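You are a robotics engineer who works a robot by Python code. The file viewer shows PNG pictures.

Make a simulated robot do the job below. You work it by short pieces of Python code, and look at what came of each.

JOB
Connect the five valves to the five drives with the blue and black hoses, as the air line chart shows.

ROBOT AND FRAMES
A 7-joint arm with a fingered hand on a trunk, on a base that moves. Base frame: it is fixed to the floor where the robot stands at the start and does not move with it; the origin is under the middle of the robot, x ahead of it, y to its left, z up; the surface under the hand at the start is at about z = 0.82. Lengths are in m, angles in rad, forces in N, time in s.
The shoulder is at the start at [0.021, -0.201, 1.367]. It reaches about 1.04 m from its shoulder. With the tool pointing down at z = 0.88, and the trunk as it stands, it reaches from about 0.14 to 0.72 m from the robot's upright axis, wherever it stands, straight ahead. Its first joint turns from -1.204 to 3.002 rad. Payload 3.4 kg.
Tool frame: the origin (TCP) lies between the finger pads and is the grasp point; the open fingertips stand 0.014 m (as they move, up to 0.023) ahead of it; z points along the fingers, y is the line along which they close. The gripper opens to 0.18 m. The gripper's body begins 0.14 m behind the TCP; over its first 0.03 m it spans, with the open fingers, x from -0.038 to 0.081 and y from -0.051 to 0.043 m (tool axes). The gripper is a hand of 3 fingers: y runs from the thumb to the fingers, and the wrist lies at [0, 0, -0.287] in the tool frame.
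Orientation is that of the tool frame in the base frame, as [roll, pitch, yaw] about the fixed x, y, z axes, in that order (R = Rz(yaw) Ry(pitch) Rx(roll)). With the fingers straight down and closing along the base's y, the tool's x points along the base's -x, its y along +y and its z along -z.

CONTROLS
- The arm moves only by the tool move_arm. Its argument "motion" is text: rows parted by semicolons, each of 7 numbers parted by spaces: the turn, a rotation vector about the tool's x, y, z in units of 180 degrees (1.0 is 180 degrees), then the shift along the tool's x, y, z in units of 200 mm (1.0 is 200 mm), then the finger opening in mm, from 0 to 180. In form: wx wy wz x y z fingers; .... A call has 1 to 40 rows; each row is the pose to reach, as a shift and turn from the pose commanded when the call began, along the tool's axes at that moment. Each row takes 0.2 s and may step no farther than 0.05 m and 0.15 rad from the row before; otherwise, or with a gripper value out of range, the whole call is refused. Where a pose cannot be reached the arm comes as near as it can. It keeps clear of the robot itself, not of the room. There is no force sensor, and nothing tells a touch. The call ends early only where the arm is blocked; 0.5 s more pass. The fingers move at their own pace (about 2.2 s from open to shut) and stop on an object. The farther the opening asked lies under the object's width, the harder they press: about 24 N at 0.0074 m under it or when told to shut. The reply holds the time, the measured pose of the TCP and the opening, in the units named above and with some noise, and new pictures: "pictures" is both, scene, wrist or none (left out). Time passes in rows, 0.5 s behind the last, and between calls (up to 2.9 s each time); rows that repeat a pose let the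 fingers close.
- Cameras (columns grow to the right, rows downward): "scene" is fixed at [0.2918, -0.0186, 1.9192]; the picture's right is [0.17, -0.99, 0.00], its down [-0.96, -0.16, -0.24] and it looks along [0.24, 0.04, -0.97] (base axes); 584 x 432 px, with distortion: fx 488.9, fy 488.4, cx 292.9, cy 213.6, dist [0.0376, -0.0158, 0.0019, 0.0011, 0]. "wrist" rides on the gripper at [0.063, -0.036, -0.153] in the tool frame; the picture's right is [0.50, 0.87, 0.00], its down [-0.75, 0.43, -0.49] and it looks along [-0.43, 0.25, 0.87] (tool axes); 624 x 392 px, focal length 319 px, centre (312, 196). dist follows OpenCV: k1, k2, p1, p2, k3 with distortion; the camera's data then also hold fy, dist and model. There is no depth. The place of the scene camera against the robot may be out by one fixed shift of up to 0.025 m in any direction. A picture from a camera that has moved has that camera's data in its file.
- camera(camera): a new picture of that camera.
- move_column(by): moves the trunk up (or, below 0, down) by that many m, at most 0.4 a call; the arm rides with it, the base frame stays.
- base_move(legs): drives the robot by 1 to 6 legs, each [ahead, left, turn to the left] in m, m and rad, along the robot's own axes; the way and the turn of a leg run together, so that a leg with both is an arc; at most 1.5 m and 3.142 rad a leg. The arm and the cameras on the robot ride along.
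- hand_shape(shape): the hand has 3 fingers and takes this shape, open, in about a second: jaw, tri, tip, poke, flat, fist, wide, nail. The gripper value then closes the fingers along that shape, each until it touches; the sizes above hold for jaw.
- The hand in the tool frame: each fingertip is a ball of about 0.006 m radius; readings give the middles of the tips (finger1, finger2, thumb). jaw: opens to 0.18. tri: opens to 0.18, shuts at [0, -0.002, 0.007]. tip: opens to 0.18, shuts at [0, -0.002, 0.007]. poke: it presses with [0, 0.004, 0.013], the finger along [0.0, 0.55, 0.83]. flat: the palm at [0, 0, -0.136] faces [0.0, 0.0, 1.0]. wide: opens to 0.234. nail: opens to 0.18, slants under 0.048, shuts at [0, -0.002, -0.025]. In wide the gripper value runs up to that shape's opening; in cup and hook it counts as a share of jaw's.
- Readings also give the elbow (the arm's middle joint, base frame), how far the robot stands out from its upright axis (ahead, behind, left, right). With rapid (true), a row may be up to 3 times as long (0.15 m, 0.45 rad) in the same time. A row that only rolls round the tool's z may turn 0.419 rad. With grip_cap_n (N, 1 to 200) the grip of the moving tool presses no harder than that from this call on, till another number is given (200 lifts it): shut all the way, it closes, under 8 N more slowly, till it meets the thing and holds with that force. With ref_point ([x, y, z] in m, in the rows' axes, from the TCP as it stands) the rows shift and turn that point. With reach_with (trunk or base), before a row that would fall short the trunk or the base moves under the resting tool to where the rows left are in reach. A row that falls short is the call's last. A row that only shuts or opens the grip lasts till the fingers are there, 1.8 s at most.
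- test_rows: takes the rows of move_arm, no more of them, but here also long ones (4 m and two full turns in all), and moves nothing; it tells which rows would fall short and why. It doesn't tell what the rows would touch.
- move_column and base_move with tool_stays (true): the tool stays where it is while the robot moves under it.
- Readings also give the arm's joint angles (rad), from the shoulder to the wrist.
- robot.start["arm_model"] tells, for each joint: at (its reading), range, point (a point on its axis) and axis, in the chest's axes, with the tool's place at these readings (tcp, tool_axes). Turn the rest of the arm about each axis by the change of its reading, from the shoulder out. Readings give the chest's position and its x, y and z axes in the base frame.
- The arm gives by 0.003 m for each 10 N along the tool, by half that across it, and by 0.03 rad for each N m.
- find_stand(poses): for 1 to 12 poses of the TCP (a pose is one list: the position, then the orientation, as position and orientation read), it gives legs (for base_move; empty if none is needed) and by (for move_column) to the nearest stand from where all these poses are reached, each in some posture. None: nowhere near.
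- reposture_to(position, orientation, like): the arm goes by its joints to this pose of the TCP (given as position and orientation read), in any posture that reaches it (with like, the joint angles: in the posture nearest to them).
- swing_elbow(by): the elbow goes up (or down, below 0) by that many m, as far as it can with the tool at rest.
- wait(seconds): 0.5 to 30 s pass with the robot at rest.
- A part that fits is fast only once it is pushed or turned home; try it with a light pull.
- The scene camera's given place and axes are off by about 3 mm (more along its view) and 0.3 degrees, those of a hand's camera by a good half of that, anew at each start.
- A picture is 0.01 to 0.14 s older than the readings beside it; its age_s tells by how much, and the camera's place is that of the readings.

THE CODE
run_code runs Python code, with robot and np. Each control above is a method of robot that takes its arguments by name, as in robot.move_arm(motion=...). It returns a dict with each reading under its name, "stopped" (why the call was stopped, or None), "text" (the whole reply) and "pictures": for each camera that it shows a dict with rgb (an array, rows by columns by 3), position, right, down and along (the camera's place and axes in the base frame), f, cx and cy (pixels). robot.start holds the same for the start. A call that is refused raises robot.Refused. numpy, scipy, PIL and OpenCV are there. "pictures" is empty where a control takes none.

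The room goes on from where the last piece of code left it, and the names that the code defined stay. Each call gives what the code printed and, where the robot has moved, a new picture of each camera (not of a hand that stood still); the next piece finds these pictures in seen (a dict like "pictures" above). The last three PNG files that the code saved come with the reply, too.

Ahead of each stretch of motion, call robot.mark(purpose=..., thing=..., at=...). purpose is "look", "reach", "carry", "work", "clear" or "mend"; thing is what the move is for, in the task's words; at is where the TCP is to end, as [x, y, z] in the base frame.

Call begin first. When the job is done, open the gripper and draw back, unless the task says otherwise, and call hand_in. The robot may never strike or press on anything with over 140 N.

Request:
begin()

```text
The code runs in /workdir/runs/start0.
clock: 0.0
position: [0.5189, -0.3422, 1.1616]
orientation: [3.141, -0.002, 3.141]
width: 0.1802
shape: jaw
fingertips: [[0.0833, 0.0486, 0.0064], [-0.0829, 0.0479, 0.007], [0.0001, -0.096, 0.0069]]
joint angles: [1.567, 1.121, -1.335, 1.974, 1.656, -1.787, -0.71]
elbow: [0.2166, -0.534, 1.3722]
trunk travel left (down, up): [-0.473, 0.069]
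robot x, y, heading: [0.0003, -0.0004, -0.001]
stands out: [0.612, 0.256, 0.238, 0.618]
chest position: [0.0049, -0.007, 1.3674]
chest axes: [[1.0, 0.0, -0.005], [0.0, 1.0, 0.0053], [0.005, -0.0053, 1.0]]
at 0 s; pictures: scene, wrist
```

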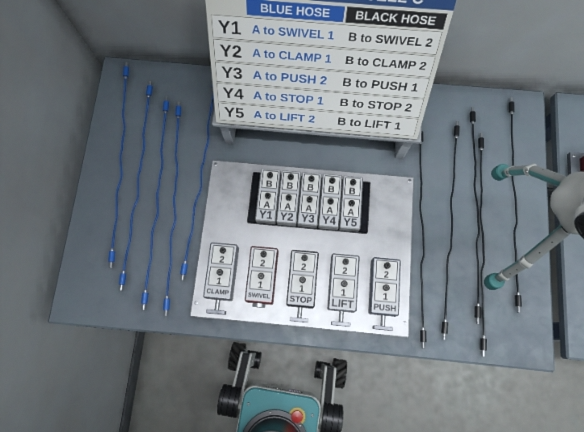

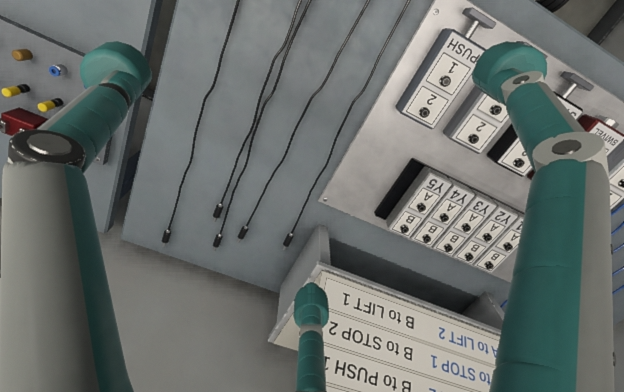

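```python
from PIL import Image
import cv2
print(robot.start.keys())
print(robot.start['text'])
print(robot.start['arm_model'])
for k,p in robot.start['pictures'].items():
    print(k,{a:b for a,b in p.items() if a!='rgb'})
S=robot.start['pictures']['scene']; W=robot.start['pictures']['wrist']
Image.fromarray(S['rgb']).resize((584*3,432*3),Image.LANCZOS).save('s.png')
Image.fromarray(W['rgb']).resize((624*3,392*3),Image.LANCZOS).save('w.png')
```

```text
dict_keys(['stopped', 'text', 'clock', 'position', 'orientation', 'width', 'shape', 'fingertips', 'joint angles', 'elbow', 'trunk travel left (down, up)', 'robot x, y, heading', 'stands out', 'chest position', 'chest axes', 'pictures', 'arm_model'])
clock: 0.0
position: [0.5189, -0.3422, 1.1616]
orientation: [3.141, -0.002, 3.141]
width: 0.1802
shape: jaw
fingertips: [[0.0833, 0.0486, 0.0064], [-0.0829, 0.0479, 0.007], [0.0001, -0.096, 0.0069]]
joint angles: [1.567, 1.121, -1.335, 1.974, 1.656, -1.787, -0.71]
elbow: [0.2166, -0.534, 1.3722]
trunk travel left (down, up): [-0.473, 0.069]
robot x, y, heading: [0.0003, -0.0004, -0.001]
stands out: [0.612, 0.256, 0.238, 0.618]
chest position: [0.0049, -0.007, 1.3674]
chest axes: [[1.0, 0.0, -0.005], [0.0, 1.0, 0.0053], [0.005, -0.0053, 1.0]]
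{'at': [1.56783, 1.12085, -1.335, 1.97327, 1.65632, -1.78634, -0.71], 'range': [[-1.15192, 2.96706], [-0.40143, 2.56563], [-2.56563, 2.56563], [0.03491, 2.51327], [-2.86234, 2.86234], [-2.00713, 2.00713], [-3.00197, 3.00197]], 'point': [[0.0166, -0.1188, 0.0012], [0.0166, -0.1937, 0.0016], [0.0668, -0.2977, 0.0021], [0.2121, -0.5266, 0.0108], [0.3082, -0.4635, 0.0378], [0.512, -0.3273, 0.0894], [0.5123, -0.3278, 0.0344]], 'axis': [[0.0, -1.0, 0.0053], [-0.0004, -0.0053, -1.0], [0.4349, -0.9004, 0.0046], [-0.2099, -0.0965, 0.973], [0.6354, 0.7429, 0.2107], [0.7584, -0.6517, 0.0111], [0.0063, -0.0097, -0.9999]], 'slides': [False, False, False, False, False, False, False], 'tcp': [0.5138, -0.33, -0.1978], 'tool_axes': [[-1.0, -0.0001, -0.0063], [0.0, 1.0, -0.0097], [0.0063, -0.0097, -0.9999]]}
scene {'position': array([ 0.2918, -0.0186,  1.9192]), 'right': array([ 0.1685, -0.9857,  0.    ]), 'down': array([-0.9562, -0.1635, -0.2427]), 'along': array([ 0.2392,  0.0409, -0.9701]), 'f': 488.9, 'cx': 292.9, 'cy': 213.6, 'fy': 488.4, 'dist': array([ 0.0376, -0.0158,  0.0019,  0.0011,  0.    ]), 'model': 'radial', 'age_s': 0.031}
wrist {'position': array([ 0.4553, -0.3776,  1.3145]), 'right': array([-5.003e-01,  8.659e-01,  6.000e-04]), 'down': array([0.7538, 0.4351, 0.4924]), 'along': array([ 0.4261,  0.2468, -0.8703]), 'f': 318.7, 'cx': 312.0, 'cy': 196.0, 'age_s': 0.027}
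at 0 s; pictures: s.png, w.png
```

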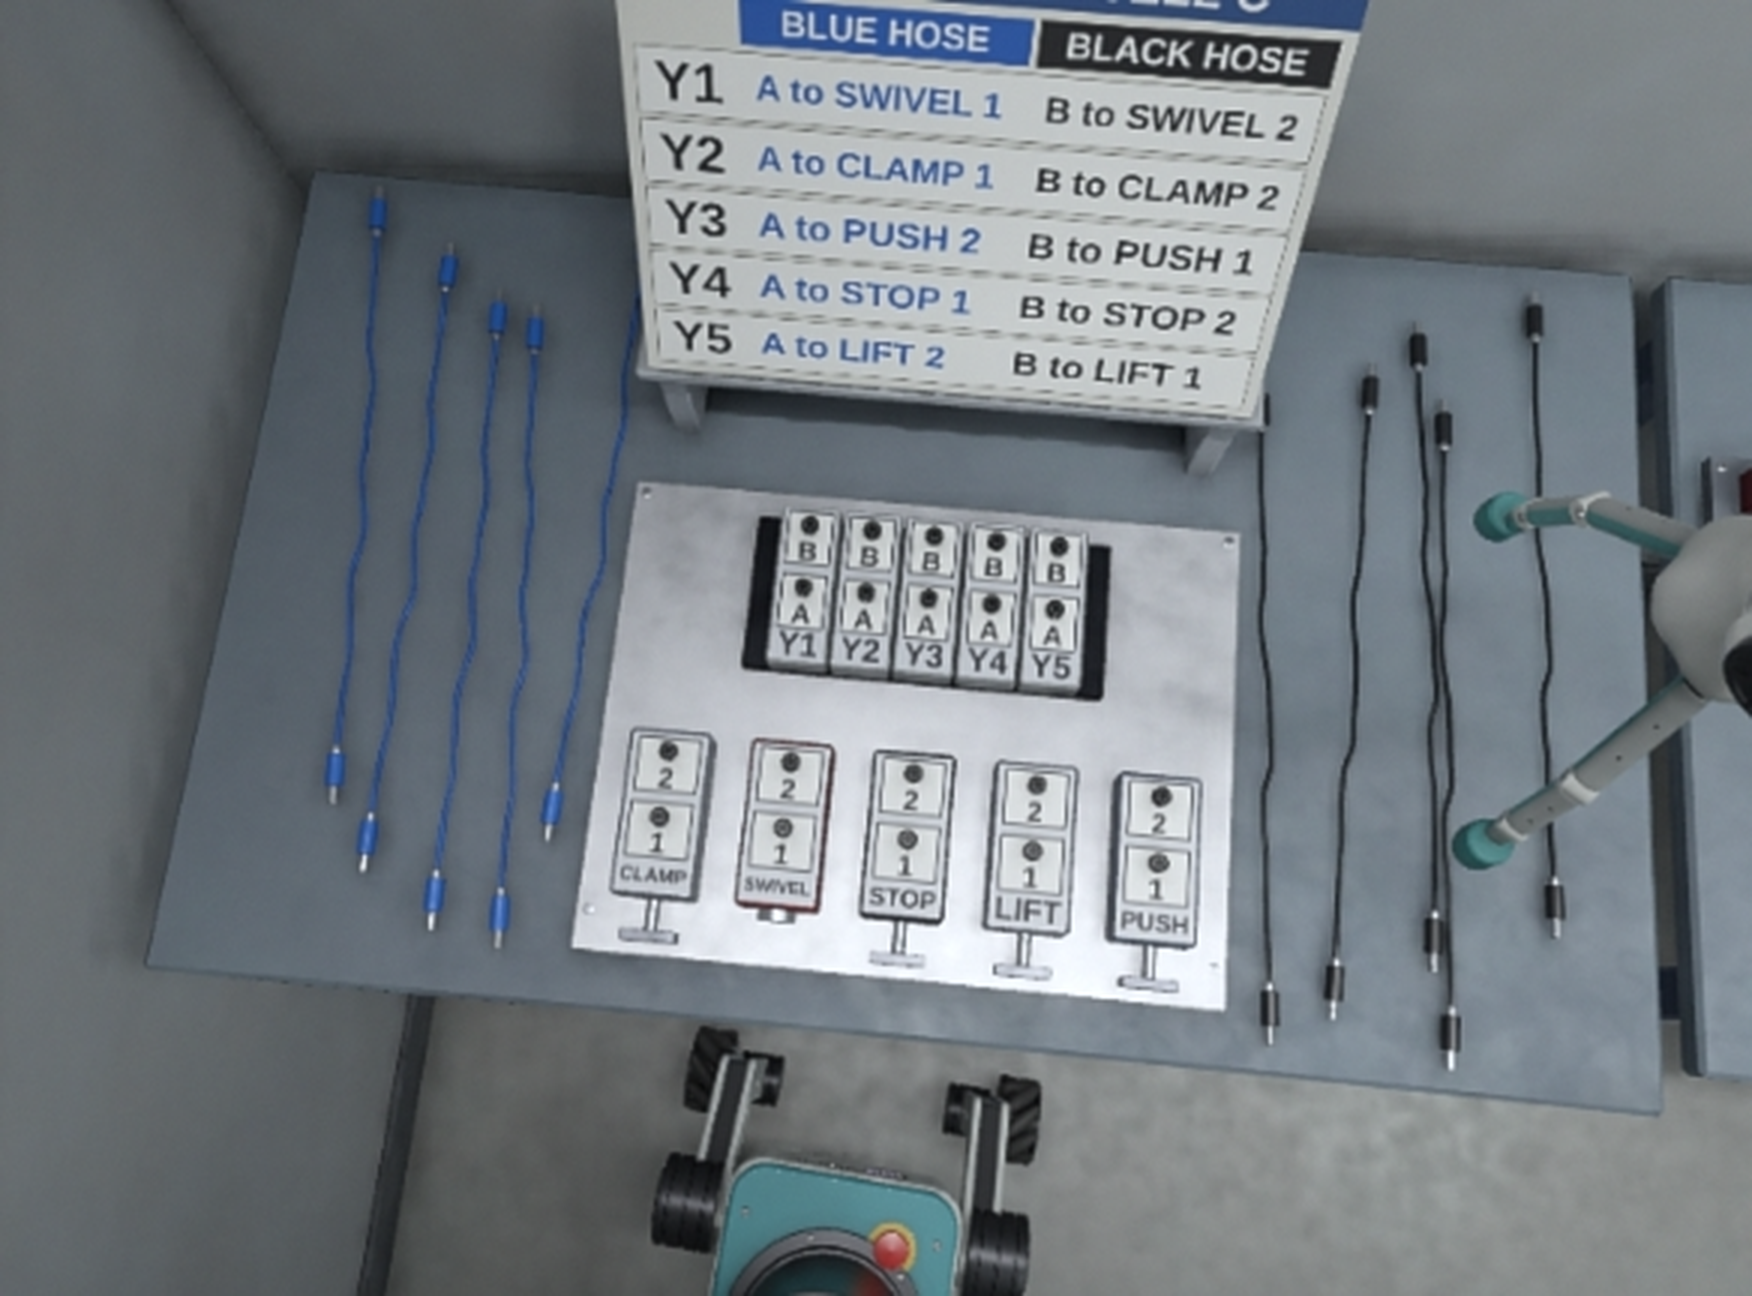

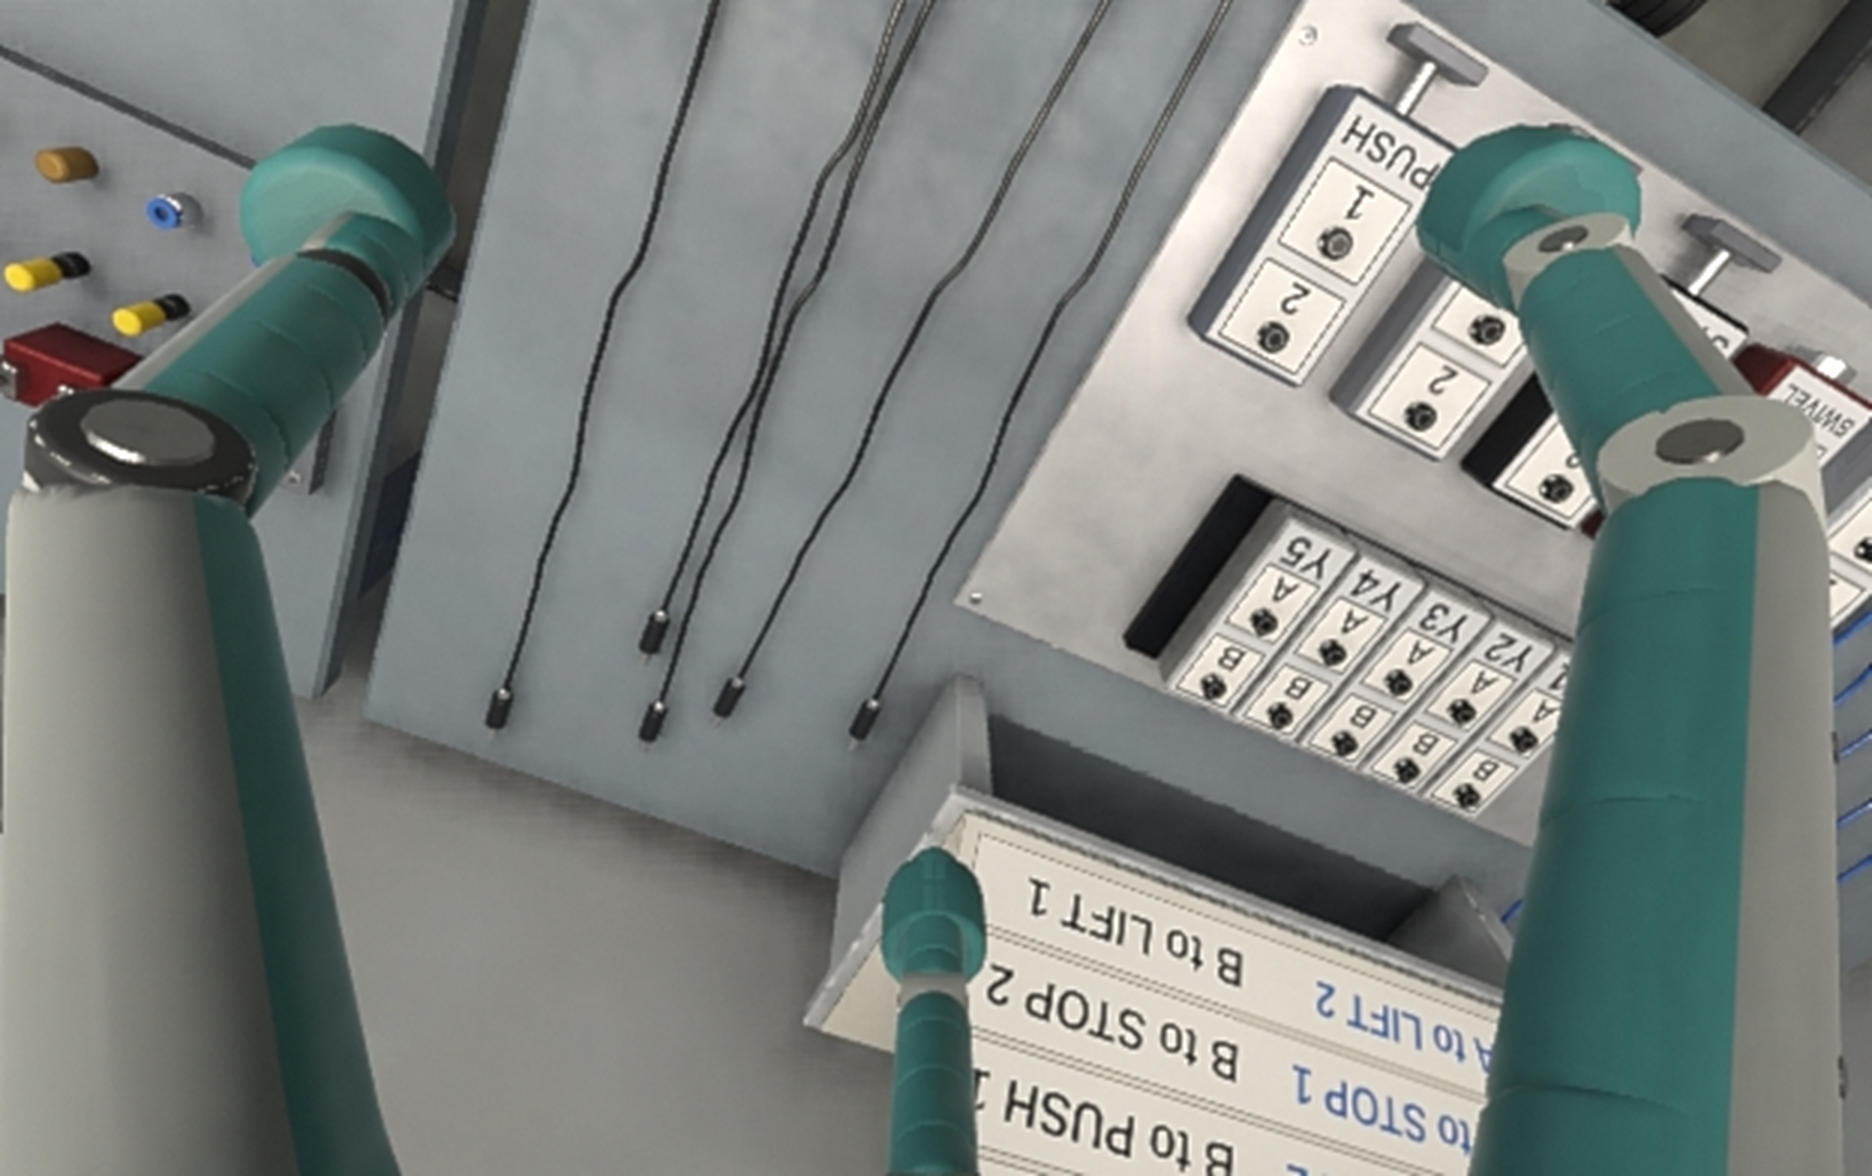

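```python
from scipy.spatial.transform import Rotation as Rot
np.set_printoptions(precision=4,suppress=True,linewidth=160)
def camR(c): return np.array([c['right'],c['down'],c['along']],float)
def camK(c): return np.array([[c['f'],0,c['cx']],[0,c.get('fy',c['f']),c['cy']],[0,0,1.]])
def ray(c,u,v):
    d=np.array(c.get('dist',np.zeros(5)),float)
    n=cv2.undistortPoints(np.array([[[u,v]]],float),camK(c),d)[0,0]
    r=camR(c).T@np.array([n[0],n[1],1.]); return np.array(c['position'],float),r/np.linalg.norm(r)
def onz(c,u,v,z):
    o,r=ray(c,u,v); return o+r*(z-o[2])/r[2]
def proj(c,P):
    P=np.atleast_2d(np.array(P,float)); Q=(P-c['position'])@camR(c).T
    uv,_=cv2.projectPoints(Q,np.zeros(3),np.zeros(3),camK(c),np.array(c.get('dist',np.zeros(5)),float))
    return uv[:,0,:].squeeze()
def tri(rays):
    A=np.zeros((3,3));b=np.zeros(3)
    for o,r in rays:
        M=np.eye(3)-np.outer(r,r);A+=M;b+=M@o
    P=np.linalg.solve(A,b)
    return P,[float(np.linalg.norm(np.cross(P-o,r))) for o,r in rays]
def crop(c,u0,v0,u1,v1,s,name,grid=10,pts=None):
    rgb=c['rgb'] if isinstance(c,dict) else c
    im=Image.fromarray(rgb).crop((u0,v0,u1,v1)).resize(((u1-u0)*s,(v1-v0)*s),Image.BICUBIC)
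    a=np.array(im).copy()
    if grid:
        for u in range((u0//grid+1)*grid,u1,grid):
            x=int((u-u0+.5)*s); cv2.line(a,(x,0),(x,8),(255,255,0),1); cv2.putText(a,str(u),(x-12,20),0,.4,(255,255,0),1)
        for v in range((v0//grid+1)*grid,v1,grid):
            y=int((v-v0+.5)*s); cv2.line(a,(0,y),(8,y),(255,255,0),1); cv2.putText(a,str(v),(10,y+4),0,.4,(255,255,0),1)
    if pts is not None:
        for p in np.atleast_2d(pts):
            cv2.drawMarker(a,(int((p[0]-u0+.5)*s),int((p[1]-v0+.5)*s)),(255,0,0),cv2.MARKER_CROSS,9,1)
    if name: Image.fromarray(a).save(name)
    return a
f3=lambda x,y:((x+.5)/3-.5,(y+.5)/3-.5)
pairs={'PUSH1':((1158,862),(1335,243)),'PUSH2':((1161,796),(1273,338)),'LIFT1':((1032,850),(1487,328)),'LIFT2':((1036,785),(1420,415)),'STOP2':((913,773),(1556,489)),
'Y5A':((1055,608),(1265,620)),'Y5B':((1059,546),(1213,686)),'Y4A':((991,603),(1332,651)),'Y4B':((996,541),(1280,715)),'Y3A':((928,598),(1398,681)),'Y3B':((934,536),(1344,742)),'Y2A':((865,592),(1462,710)),'Y2B':((872,530),(1407,769)),'Y1A':((803,587),(1524,738)),'Y1B':((810,525),(1467,794)),
'screw':((1229,541),(975,598)),'screw2':((1215,966),(1308,36)),'k5':((1535,322),(499,708)),'k4':((1443,430),(654,633)),'k3':((1417,350),(653,722)),'k2':((1370,394),(730,697)),'corner':((1632,277),(364,716))}
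for k,(a,b) in pairs.items():
    P,e=tri([ray(S,*f3(*a)),ray(W,*f3(*b))]); print(k,P,np.round(e,4))
# average some frames
fs=[robot.camera(camera='scene') for i in range(6)]
print(fs[0].keys())
Sav=np.mean([f['pictures']['scene']['rgb'].astype(float) for f in fs],0)
print([f['clock'] for f in fs] if 'clock' in fs[0] else fs[0]['text'])
crop(Sav.astype(np.uint8),90,220,210,330,10,'a.png')
crop(Sav.astype(np.uint8),400,270,540,370,10,'b.png')
crop(W,340,0,624,290,5,'c.png',20)
```

```text
PUSH1 [ 0.4282 -0.1928  0.8804] [0.0046 0.0046]
PUSH2 [ 0.4741 -0.1896  0.8821] [0.004 0.004]
LIFT1 [ 0.4218 -0.1052  0.8755] [0.0042 0.0042]
LIFT2 [ 0.4679 -0.1019  0.8755] [0.004 0.004]
STOP2 [ 0.4622 -0.0138  0.873 ] [0.0043 0.0043]
Y5A [ 0.5946 -0.097   0.8847] [0.001 0.001]
Y5B [ 0.6426 -0.0934  0.8835] [0.0009 0.0009]
Y4A [ 0.5923 -0.0505  0.8809] [0.0017 0.0017]
Y4B [ 0.6399 -0.0471  0.8813] [0.0014 0.0014]
Y3A [ 0.5893 -0.0043  0.8791] [0.0021 0.0021]
Y3B [ 0.637  -0.0011  0.8792] [0.0018 0.0018]
Y2A [0.5865 0.0424 0.8776] [0.0022 0.0022]
Y2B [0.6341 0.0453 0.8783] [0.0018 0.0018]
Y1A [0.583  0.0883 0.8772] [0.0025 0.0025]
Y1B [0.631  0.0918 0.8765] [0.002 0.002]
screw [ 0.6795 -0.2233  0.8461] [0.0005 0.0005]
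screw2 [ 0.3674 -0.2458  0.8463] [0.0058 0.0058]
k5 [ 0.901  -0.4378  0.839 ] [0.0055 0.0055]
k4 [ 0.7942 -0.3735  0.8476] [0.0034 0.0034]
k3 [ 0.862  -0.35    0.8396] [0.004 0.004]
k2 [ 0.8164 -0.3164  0.8445] [0.0034 0.0034]
corner [ 0.9576 -0.5124  0.831 ] [0.0068 0.0068]
dict_keys(['stopped', 'text', 'taken', 'pictures'])
taken
at 0 s; pictures: a.png, b.png, c.png
```

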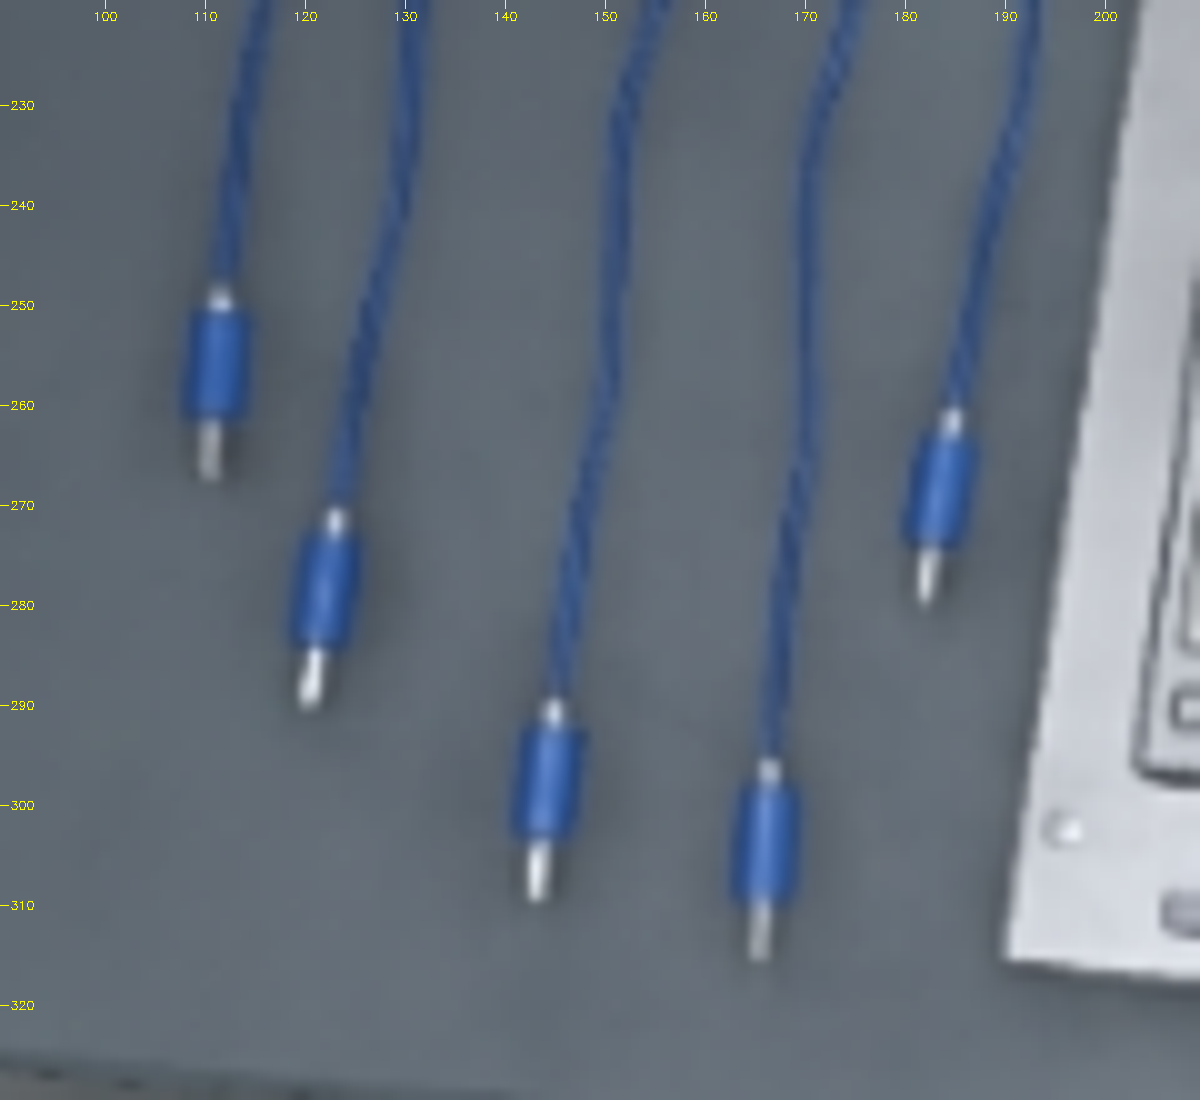

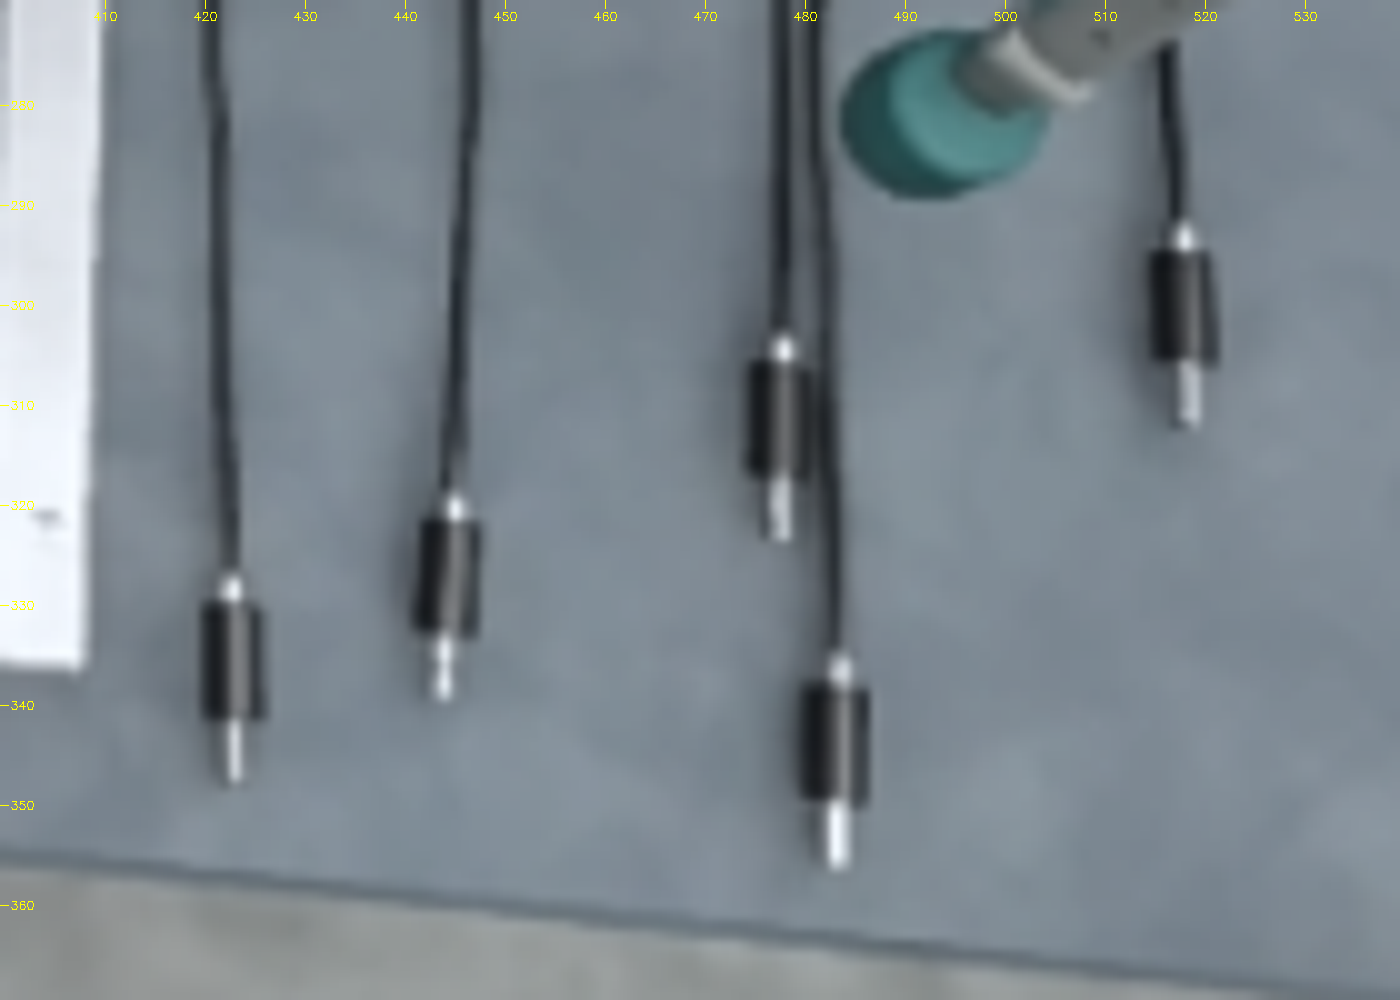

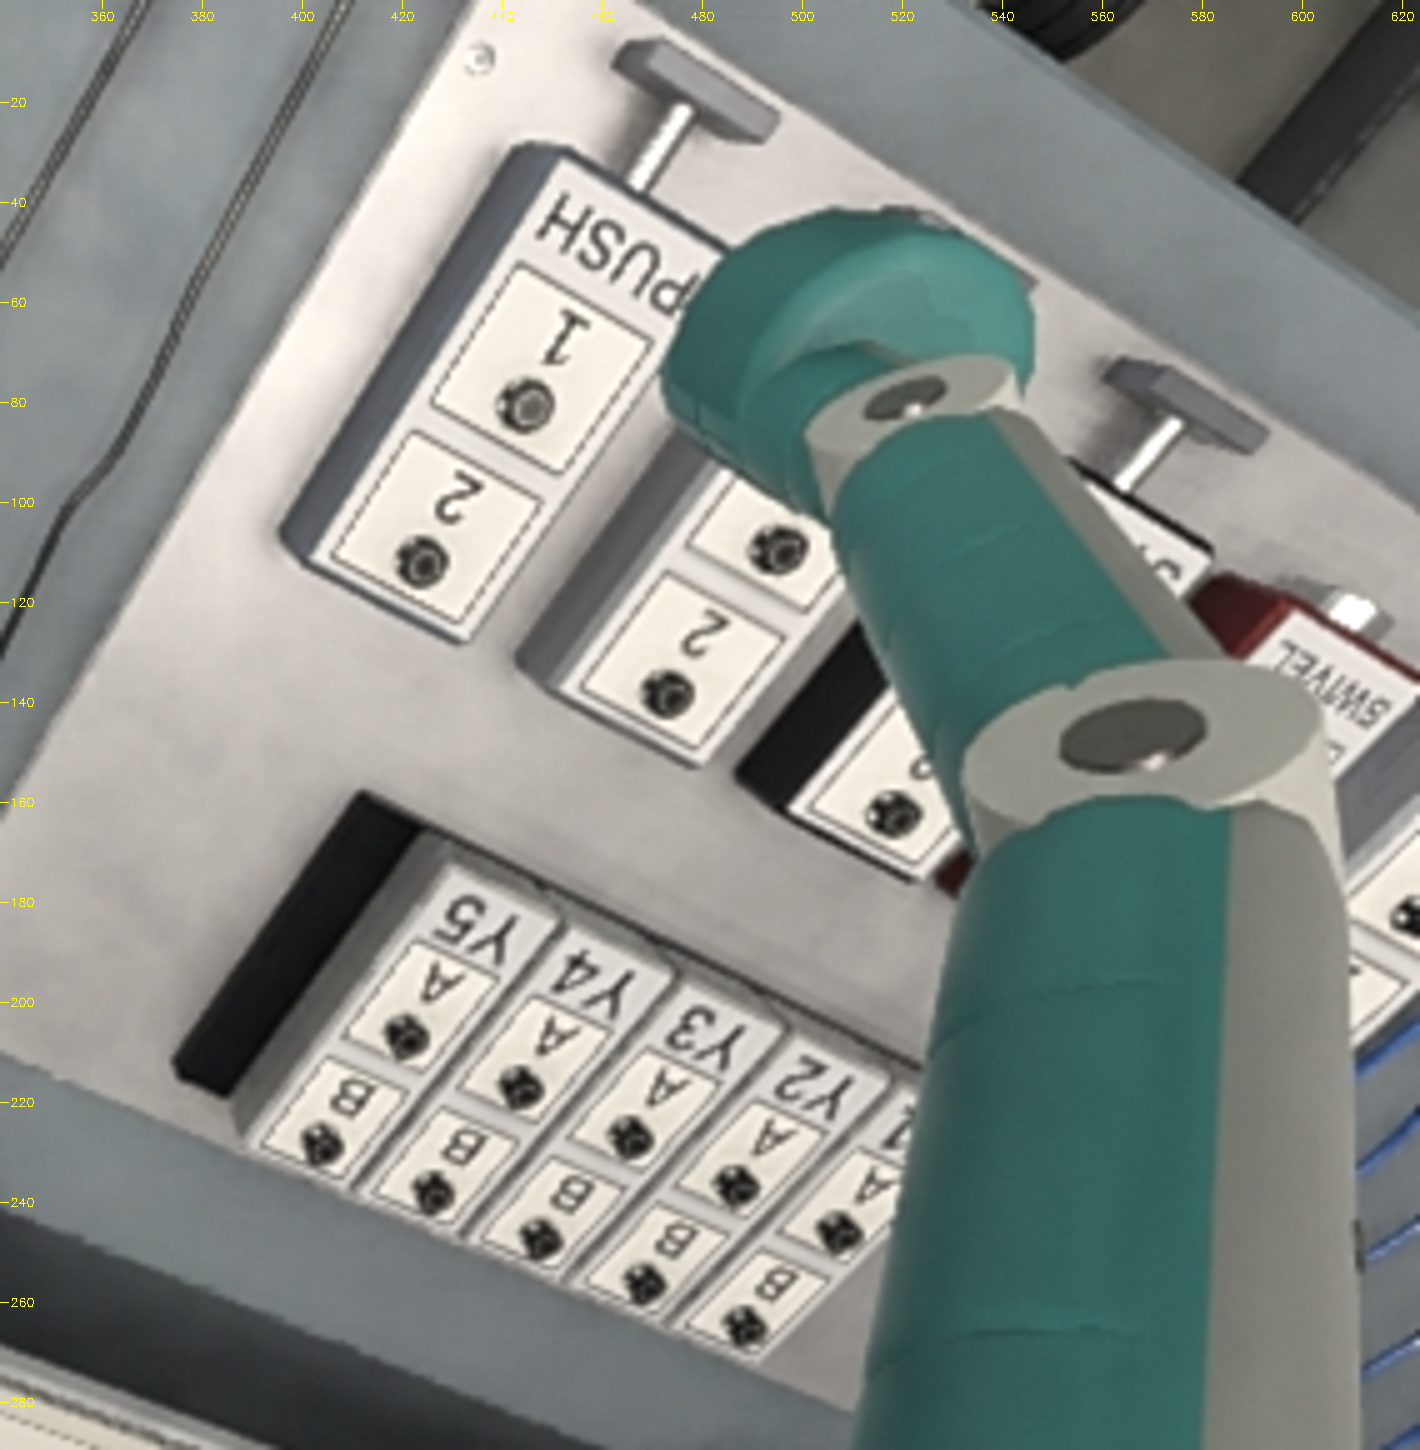

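```python
from scipy.optimize import least_squares
def shifted(c,s,rv=np.zeros(3)):
    d=dict(c); d['position']=np.array(c['position'])+s; Rr=Rot.from_rotvec(rv).as_matrix()
    for k in('right','down','along'): d[k]=Rr@np.array(c[k])
    return d
def res(x):
    c=shifted(S,x[:3],x[3:6]); r=[]
    for k,(a,b) in pairs.items():
        o1,r1=ray(c,*f3(*a));o2,r2=ray(W,*f3(*b)); n=np.cross(r1,r2);n/=np.linalg.norm(n)
        r.append((o1-o2)@n/0.001)
        P,_=tri([(o1,r1),(o2,r2)])
        if k[0]=='k': r.append((P[2]-0.827)/0.005)
        if k=='corner': r.append((P[2]-0.82)/0.005)
    return np.r_[r,x[3:6]/0.005,x[:3]/0.02]
sol=least_squares(res,np.zeros(6)); print(sol.x, np.round(sol.fun,1))
S1=shifted(S,sol.x[:3],sol.x[3:])
pairs2=dict(pairs); pairs2.update({'chart_ledge_R':((1264,425),(957,790)),'foot_R':((1200,476),(970,680)),'plate_FR':((1240,533),(955,604)),'foot_L':((690,428),(1455,880))})
for k,(a,b) in pairs2.items():
    P,e=tri([ray(S1,*f3(*a)),ray(W,*f3(*b))]); print(k,P,np.round(e,4))
for k,p in dict(b1n=(335,768),b2n=(368,833),b3n=(434,892),b4n=(499,911),b5n=(552,805),b1f=(378,215),b2f=(449,271),b3f=(498,318),b4f=(535,331),k1n=(1270,1005),k2n=(1335,982),k3n=(1434,934),k4n=(1451,1031),k5n=(1555,900),tNL=(147,965),tFL=(315,172),tNR=(1662,1112)).items():
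    print(k,onz(S1,*f3(*p),0.827))
print('k1f',onz(W,*f3(865,720),0.827))
print('wall',onz(S1,*f3(430,1000),0),onz(S1,*f3(385,1290),0))
print('wheels',onz(S1,*f3(715,1030),0.05),onz(S1,*f3(1020,1080),0.05))
crop(Sav.astype(np.uint8),470,140,584,310,8,'a.png')
crop(W,60,20,200,180,7,'b.png')
crop(W,260,260,370,392,8,'c.png')
```

```text
[ 0.0126  0.0021 -0.0218  0.0034  0.0018 -0.0045] [ 0.2 -0.4  0.6 -0.4 -0.9  1.4  0.1  0.4 -0.5 -0.1 -0.7  0.1 -0.2 -0.1 -0.2  0.6  0.3  0.  -0.4 -0.6 -0.  -0.3 -0.5  0.2  0.2  0.6  0.3  0.7  0.4 -0.9  0.6
  0.1 -1.1]
PUSH1 [ 0.4321 -0.1869  0.8703] [0.0001 0.0001]
PUSH2 [ 0.4784 -0.1836  0.8705] [0.0002 0.0002]
LIFT1 [ 0.4257 -0.1     0.8693] [0.0003 0.0003]
LIFT2 [ 0.4719 -0.0964  0.8685] [0.0002 0.0002]
STOP2 [ 0.4662 -0.0096  0.8693] [0.0004 0.0004]
Y5A [ 0.599  -0.0915  0.8768] [0.0007 0.0007]
Y5B [ 0.647  -0.0882  0.8756] [0. 0.]
Y4A [ 0.5962 -0.0457  0.8749] [0.0002 0.0002]
Y4B [ 0.6437 -0.0424  0.8755] [0.0003 0.0003]
Y3A [ 0.5928 -0.0002  0.8748] [0.0001 0.0001]
Y3B [0.6403 0.0028 0.875 ] [0.0003 0.0003]
Y2A [0.5897 0.0456 0.8748] [0.0001 0.0001]
Y2B [0.6371 0.0483 0.8756] [0.0001 0.0001]
Y1A [0.586  0.0905 0.8757] [0.0001 0.0001]
Y1B [0.6336 0.0938 0.8751] [0.0001 0.0001]
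screw [ 0.6869 -0.218   0.8301] [0.0003 0.0003]
screw2 [ 0.3709 -0.2404  0.8361] [0.0001 0.0001]
k5 [ 0.9084 -0.4355  0.8251] [0. 0.]
k4 [ 0.8052 -0.3714  0.8268] [0.0003 0.0003]
k3 [ 0.8702 -0.3469  0.8247] [0.0001 0.0001]
k2 [ 0.8252 -0.3129  0.8282] [0.0001 0.0001]
corner [ 0.9611 -0.509   0.8217] [0.0003 0.0003]
chart_ledge_R [ 0.7293 -0.2089  0.951 ] [0.0017 0.0017]
foot_R [ 0.7365 -0.1907  0.8309] [0.0009 0.0009]
plate_FR [ 0.6956 -0.2258  0.8296] [0.0005 0.0005]
foot_L [0.7181 0.2072 0.8177] [0.0022 0.0022]
b1n [0.4073 0.4101 0.827 ]
b2n [0.3648 0.3744 0.827 ]
b3n [0.3313 0.3171 0.827 ]
b4n [0.3256 0.2679 0.827 ]
b5n [0.4062 0.2473 0.827 ]
b1f [0.8515 0.4895 0.827 ]
b2f [0.8126 0.4217 0.827 ]
b3f [0.779 0.374 0.827]
b4f [0.7728 0.3426 0.827 ]
k1n [ 0.3515 -0.283   0.827 ]
k2n [ 0.3749 -0.3264  0.827 ]
k3n [ 0.4199 -0.3923  0.827 ]
k4n [ 0.3554 -0.4083  0.827 ]
k5n [ 0.4582 -0.4746  0.827 ]
tNL [0.2495 0.5045 0.827 ]
tFL [0.8808 0.5492 0.827 ]
tNR [ 0.3264 -0.5527  0.827 ]
k1f [ 0.7996 -0.2311  0.827 ]
wall [0.2215 0.5475 0.    ] [-0.1116  0.519   0.    ]
wheels [0.2449 0.1833 0.05  ] [ 0.2485 -0.1898  0.05  ]
at 0 s; pictures: a.png, b.png, c.png
```

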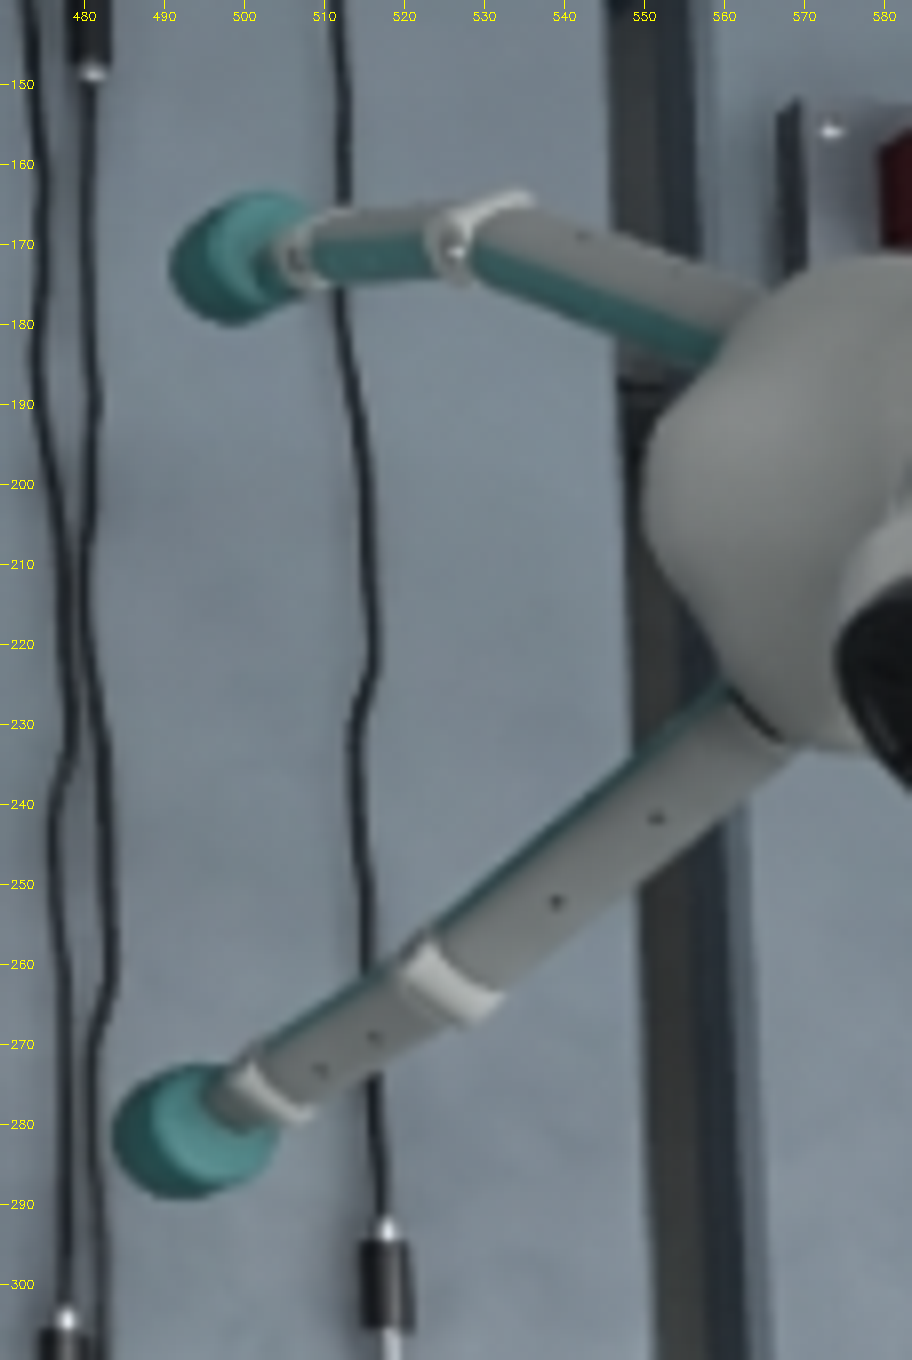

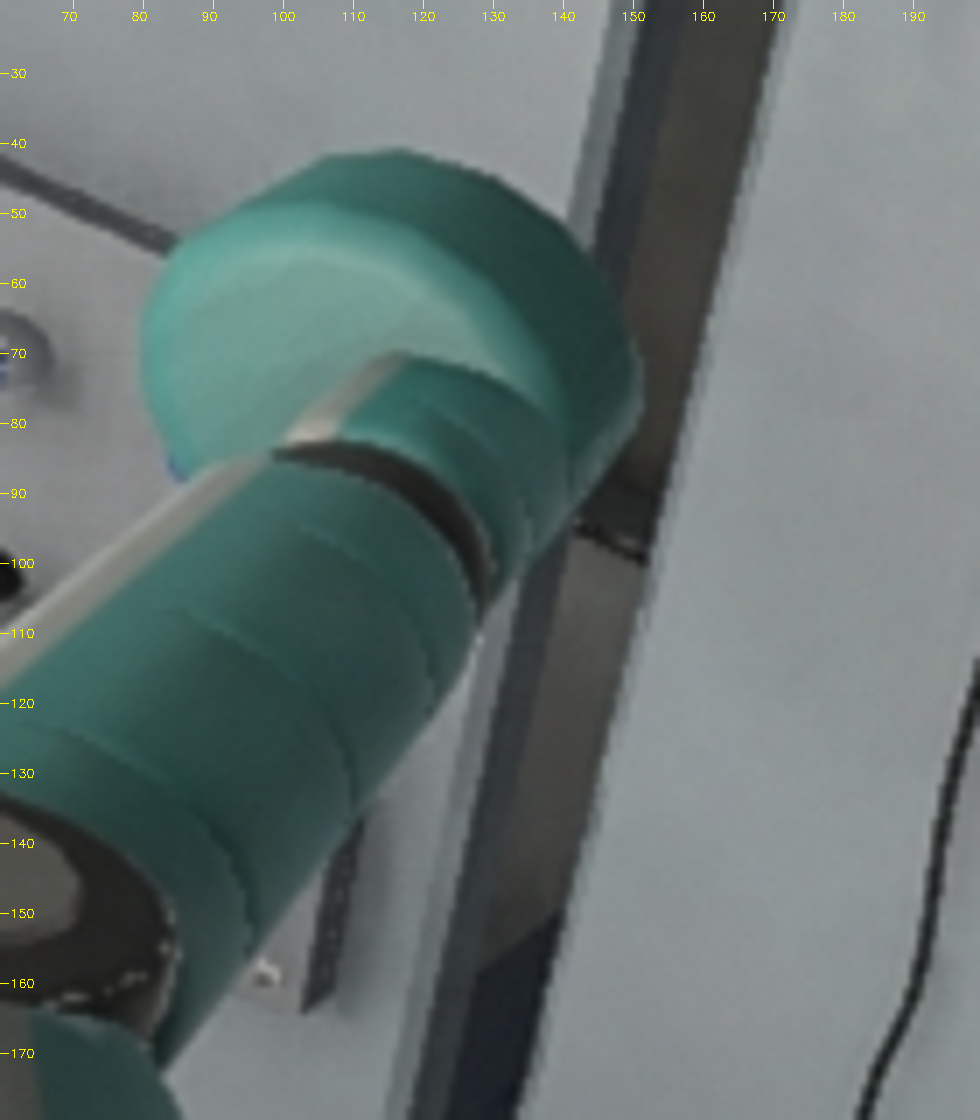

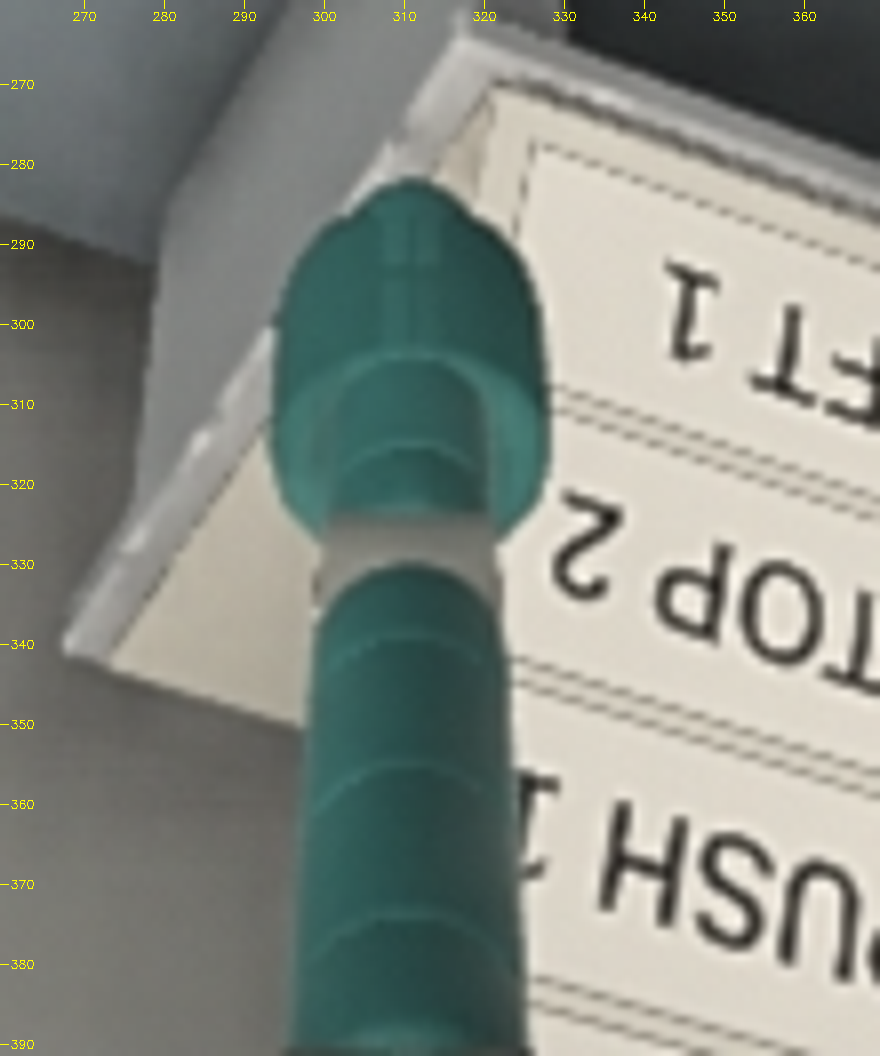

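```python
def poseof(r): return np.array(r['position'],float),Rot.from_euler('xyz',r['orientation']).as_matrix()
p0,R0=poseof(robot.start)
tips=np.array(robot.start['fingertips'])
print('tips in scene',proj(S1,p0+tips@R0.T)); print('tips in wrist',proj(W,p0+tips@R0.T))
def tt(a,b):
    P,e=tri([ray(S1,*a),ray(W,*b)]); q=R0.T@(P-p0); return q,np.hypot(*q[:2]),np.round(e,4)
print('bulb1 centre',tt((493.5,281),(509.5,68)))
print('bulb2 centre',tt((500,171.5),(310.7,306)))
print('joint3 f1',tt((504,276),(520,82)))
print('joint2 f1',tt((526.5,262),(565,160)))
print('joint3 f2',tt((507,171.5),(310.5,330)))
print('joint2 f2',tt((528,169.5),(310,400)))
AM=robot.start['arm_model']
def fk(q,chest_p,chest_R,allpts=False):
    T=np.eye(4);pts=[]
    for i in range(7):
        a=np.array(AM['axis'][i]);a=a/np.linalg.norm(a);p=np.array(AM['point'][i])
        pts.append(T[:3,:3]@p+T[:3,3])
        Ri=Rot.from_rotvec(a*(q[i]-AM['at'][i])).as_matrix();Ti=np.eye(4);Ti[:3,:3]=Ri;Ti[:3,3]=p-Ri@p
        T=T@Ti
    tp=T[:3,:3]@np.array(AM['tcp'])+T[:3,3];tR=T[:3,:3]@np.array(AM['tool_axes']).T
    if allpts: return chest_p+chest_R@tp,chest_R@tR,chest_p+np.array(pts)@chest_R.T
    return chest_p+chest_R@tp,chest_R@tR
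cp=np.array(robot.start['chest position']);cR=np.array(robot.start['chest axes']).T
print(fk(robot.start['joint angles'],cp,cR,True))
# chart
for n,uv in dict(BL=(648,367),BR=(1258,418)).items(): print(n,onz(S1,*f3(*uv),0.955))
print(tt)
for a,b in [((1013,367),(1240,965)),((1020,308),(1235,1058)),((1200,377),(1035,900)),((1232,323),(992,985))]:
    print(tri([ray(S1,*f3(*a)),ray(W,*f3(*b))]))
```

```text
tips in scene [[491.2604 278.6382]
 [498.5792 175.0988]
 [591.4461 240.8502]]
tips in wrist [[486.397   76.3829]
 [310.1264 293.3121]
 [134.3079  75.2914]]
bulb1 centre (array([ 0.0889,  0.0491, -0.0048]), np.float64(0.10155777490782458), array([0.0007, 0.0007]))
bulb2 centre (array([-0.0854,  0.0496, -0.0018]), np.float64(0.09873298131171947), array([0.0003, 0.0003]))
joint3 f1 (array([ 0.0833,  0.0435, -0.0274]), np.float64(0.09396783838704821), array([0.0008, 0.0008]))
joint2 f1 (array([ 0.0683,  0.0358, -0.0783]), np.float64(0.07714239698771148), array([0., 0.]))
joint3 f2 (array([-0.0788,  0.0471, -0.025 ]), np.float64(0.09180613468548339), array([0.0011, 0.0011]))
joint2 f2 (array([-0.0653,  0.0384, -0.0743]), np.float64(0.07571757410353501), array([0.0002, 0.0002]))
(array([ 0.5173, -0.336 ,  1.1649]), array([[-1.    , -0.0005,  0.0004],
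       [-0.0006,  1.    , -0.0053],
       [-0.0004, -0.0053, -1.    ]]), array([[ 0.0215, -0.1258,  1.3679],
       [ 0.0215, -0.2007,  1.3679],
       [ 0.0717, -0.3047,  1.3675],
       [ 0.217 , -0.5337,  1.3742],
       [ 0.3132, -0.4707,  1.401 ],
       [ 0.5172, -0.3346,  1.4521],
       [ 0.5172, -0.3349,  1.3971]]))
BL [0.7031 0.2165 0.955 ]
BR [ 0.7337 -0.2043  0.955 ]
<function tt at 0x7fac68996340>
(array([ 0.7346, -0.0334,  0.9781]), [0.0010253673019937327, 0.0010253673019940373])
(array([ 0.7584, -0.0311,  1.0161]), [0.0005470128848624561, 0.0005470128848623626])
(array([ 0.7424, -0.1569,  0.986 ]), [0.00023523239843150796, 0.00023523239843178663])
(array([ 0.7668, -0.1678,  1.0214]), [0.00041353766239795957, 0.00041353766239808247])
at 0 s; pictures: none, as the robot has not moved
```

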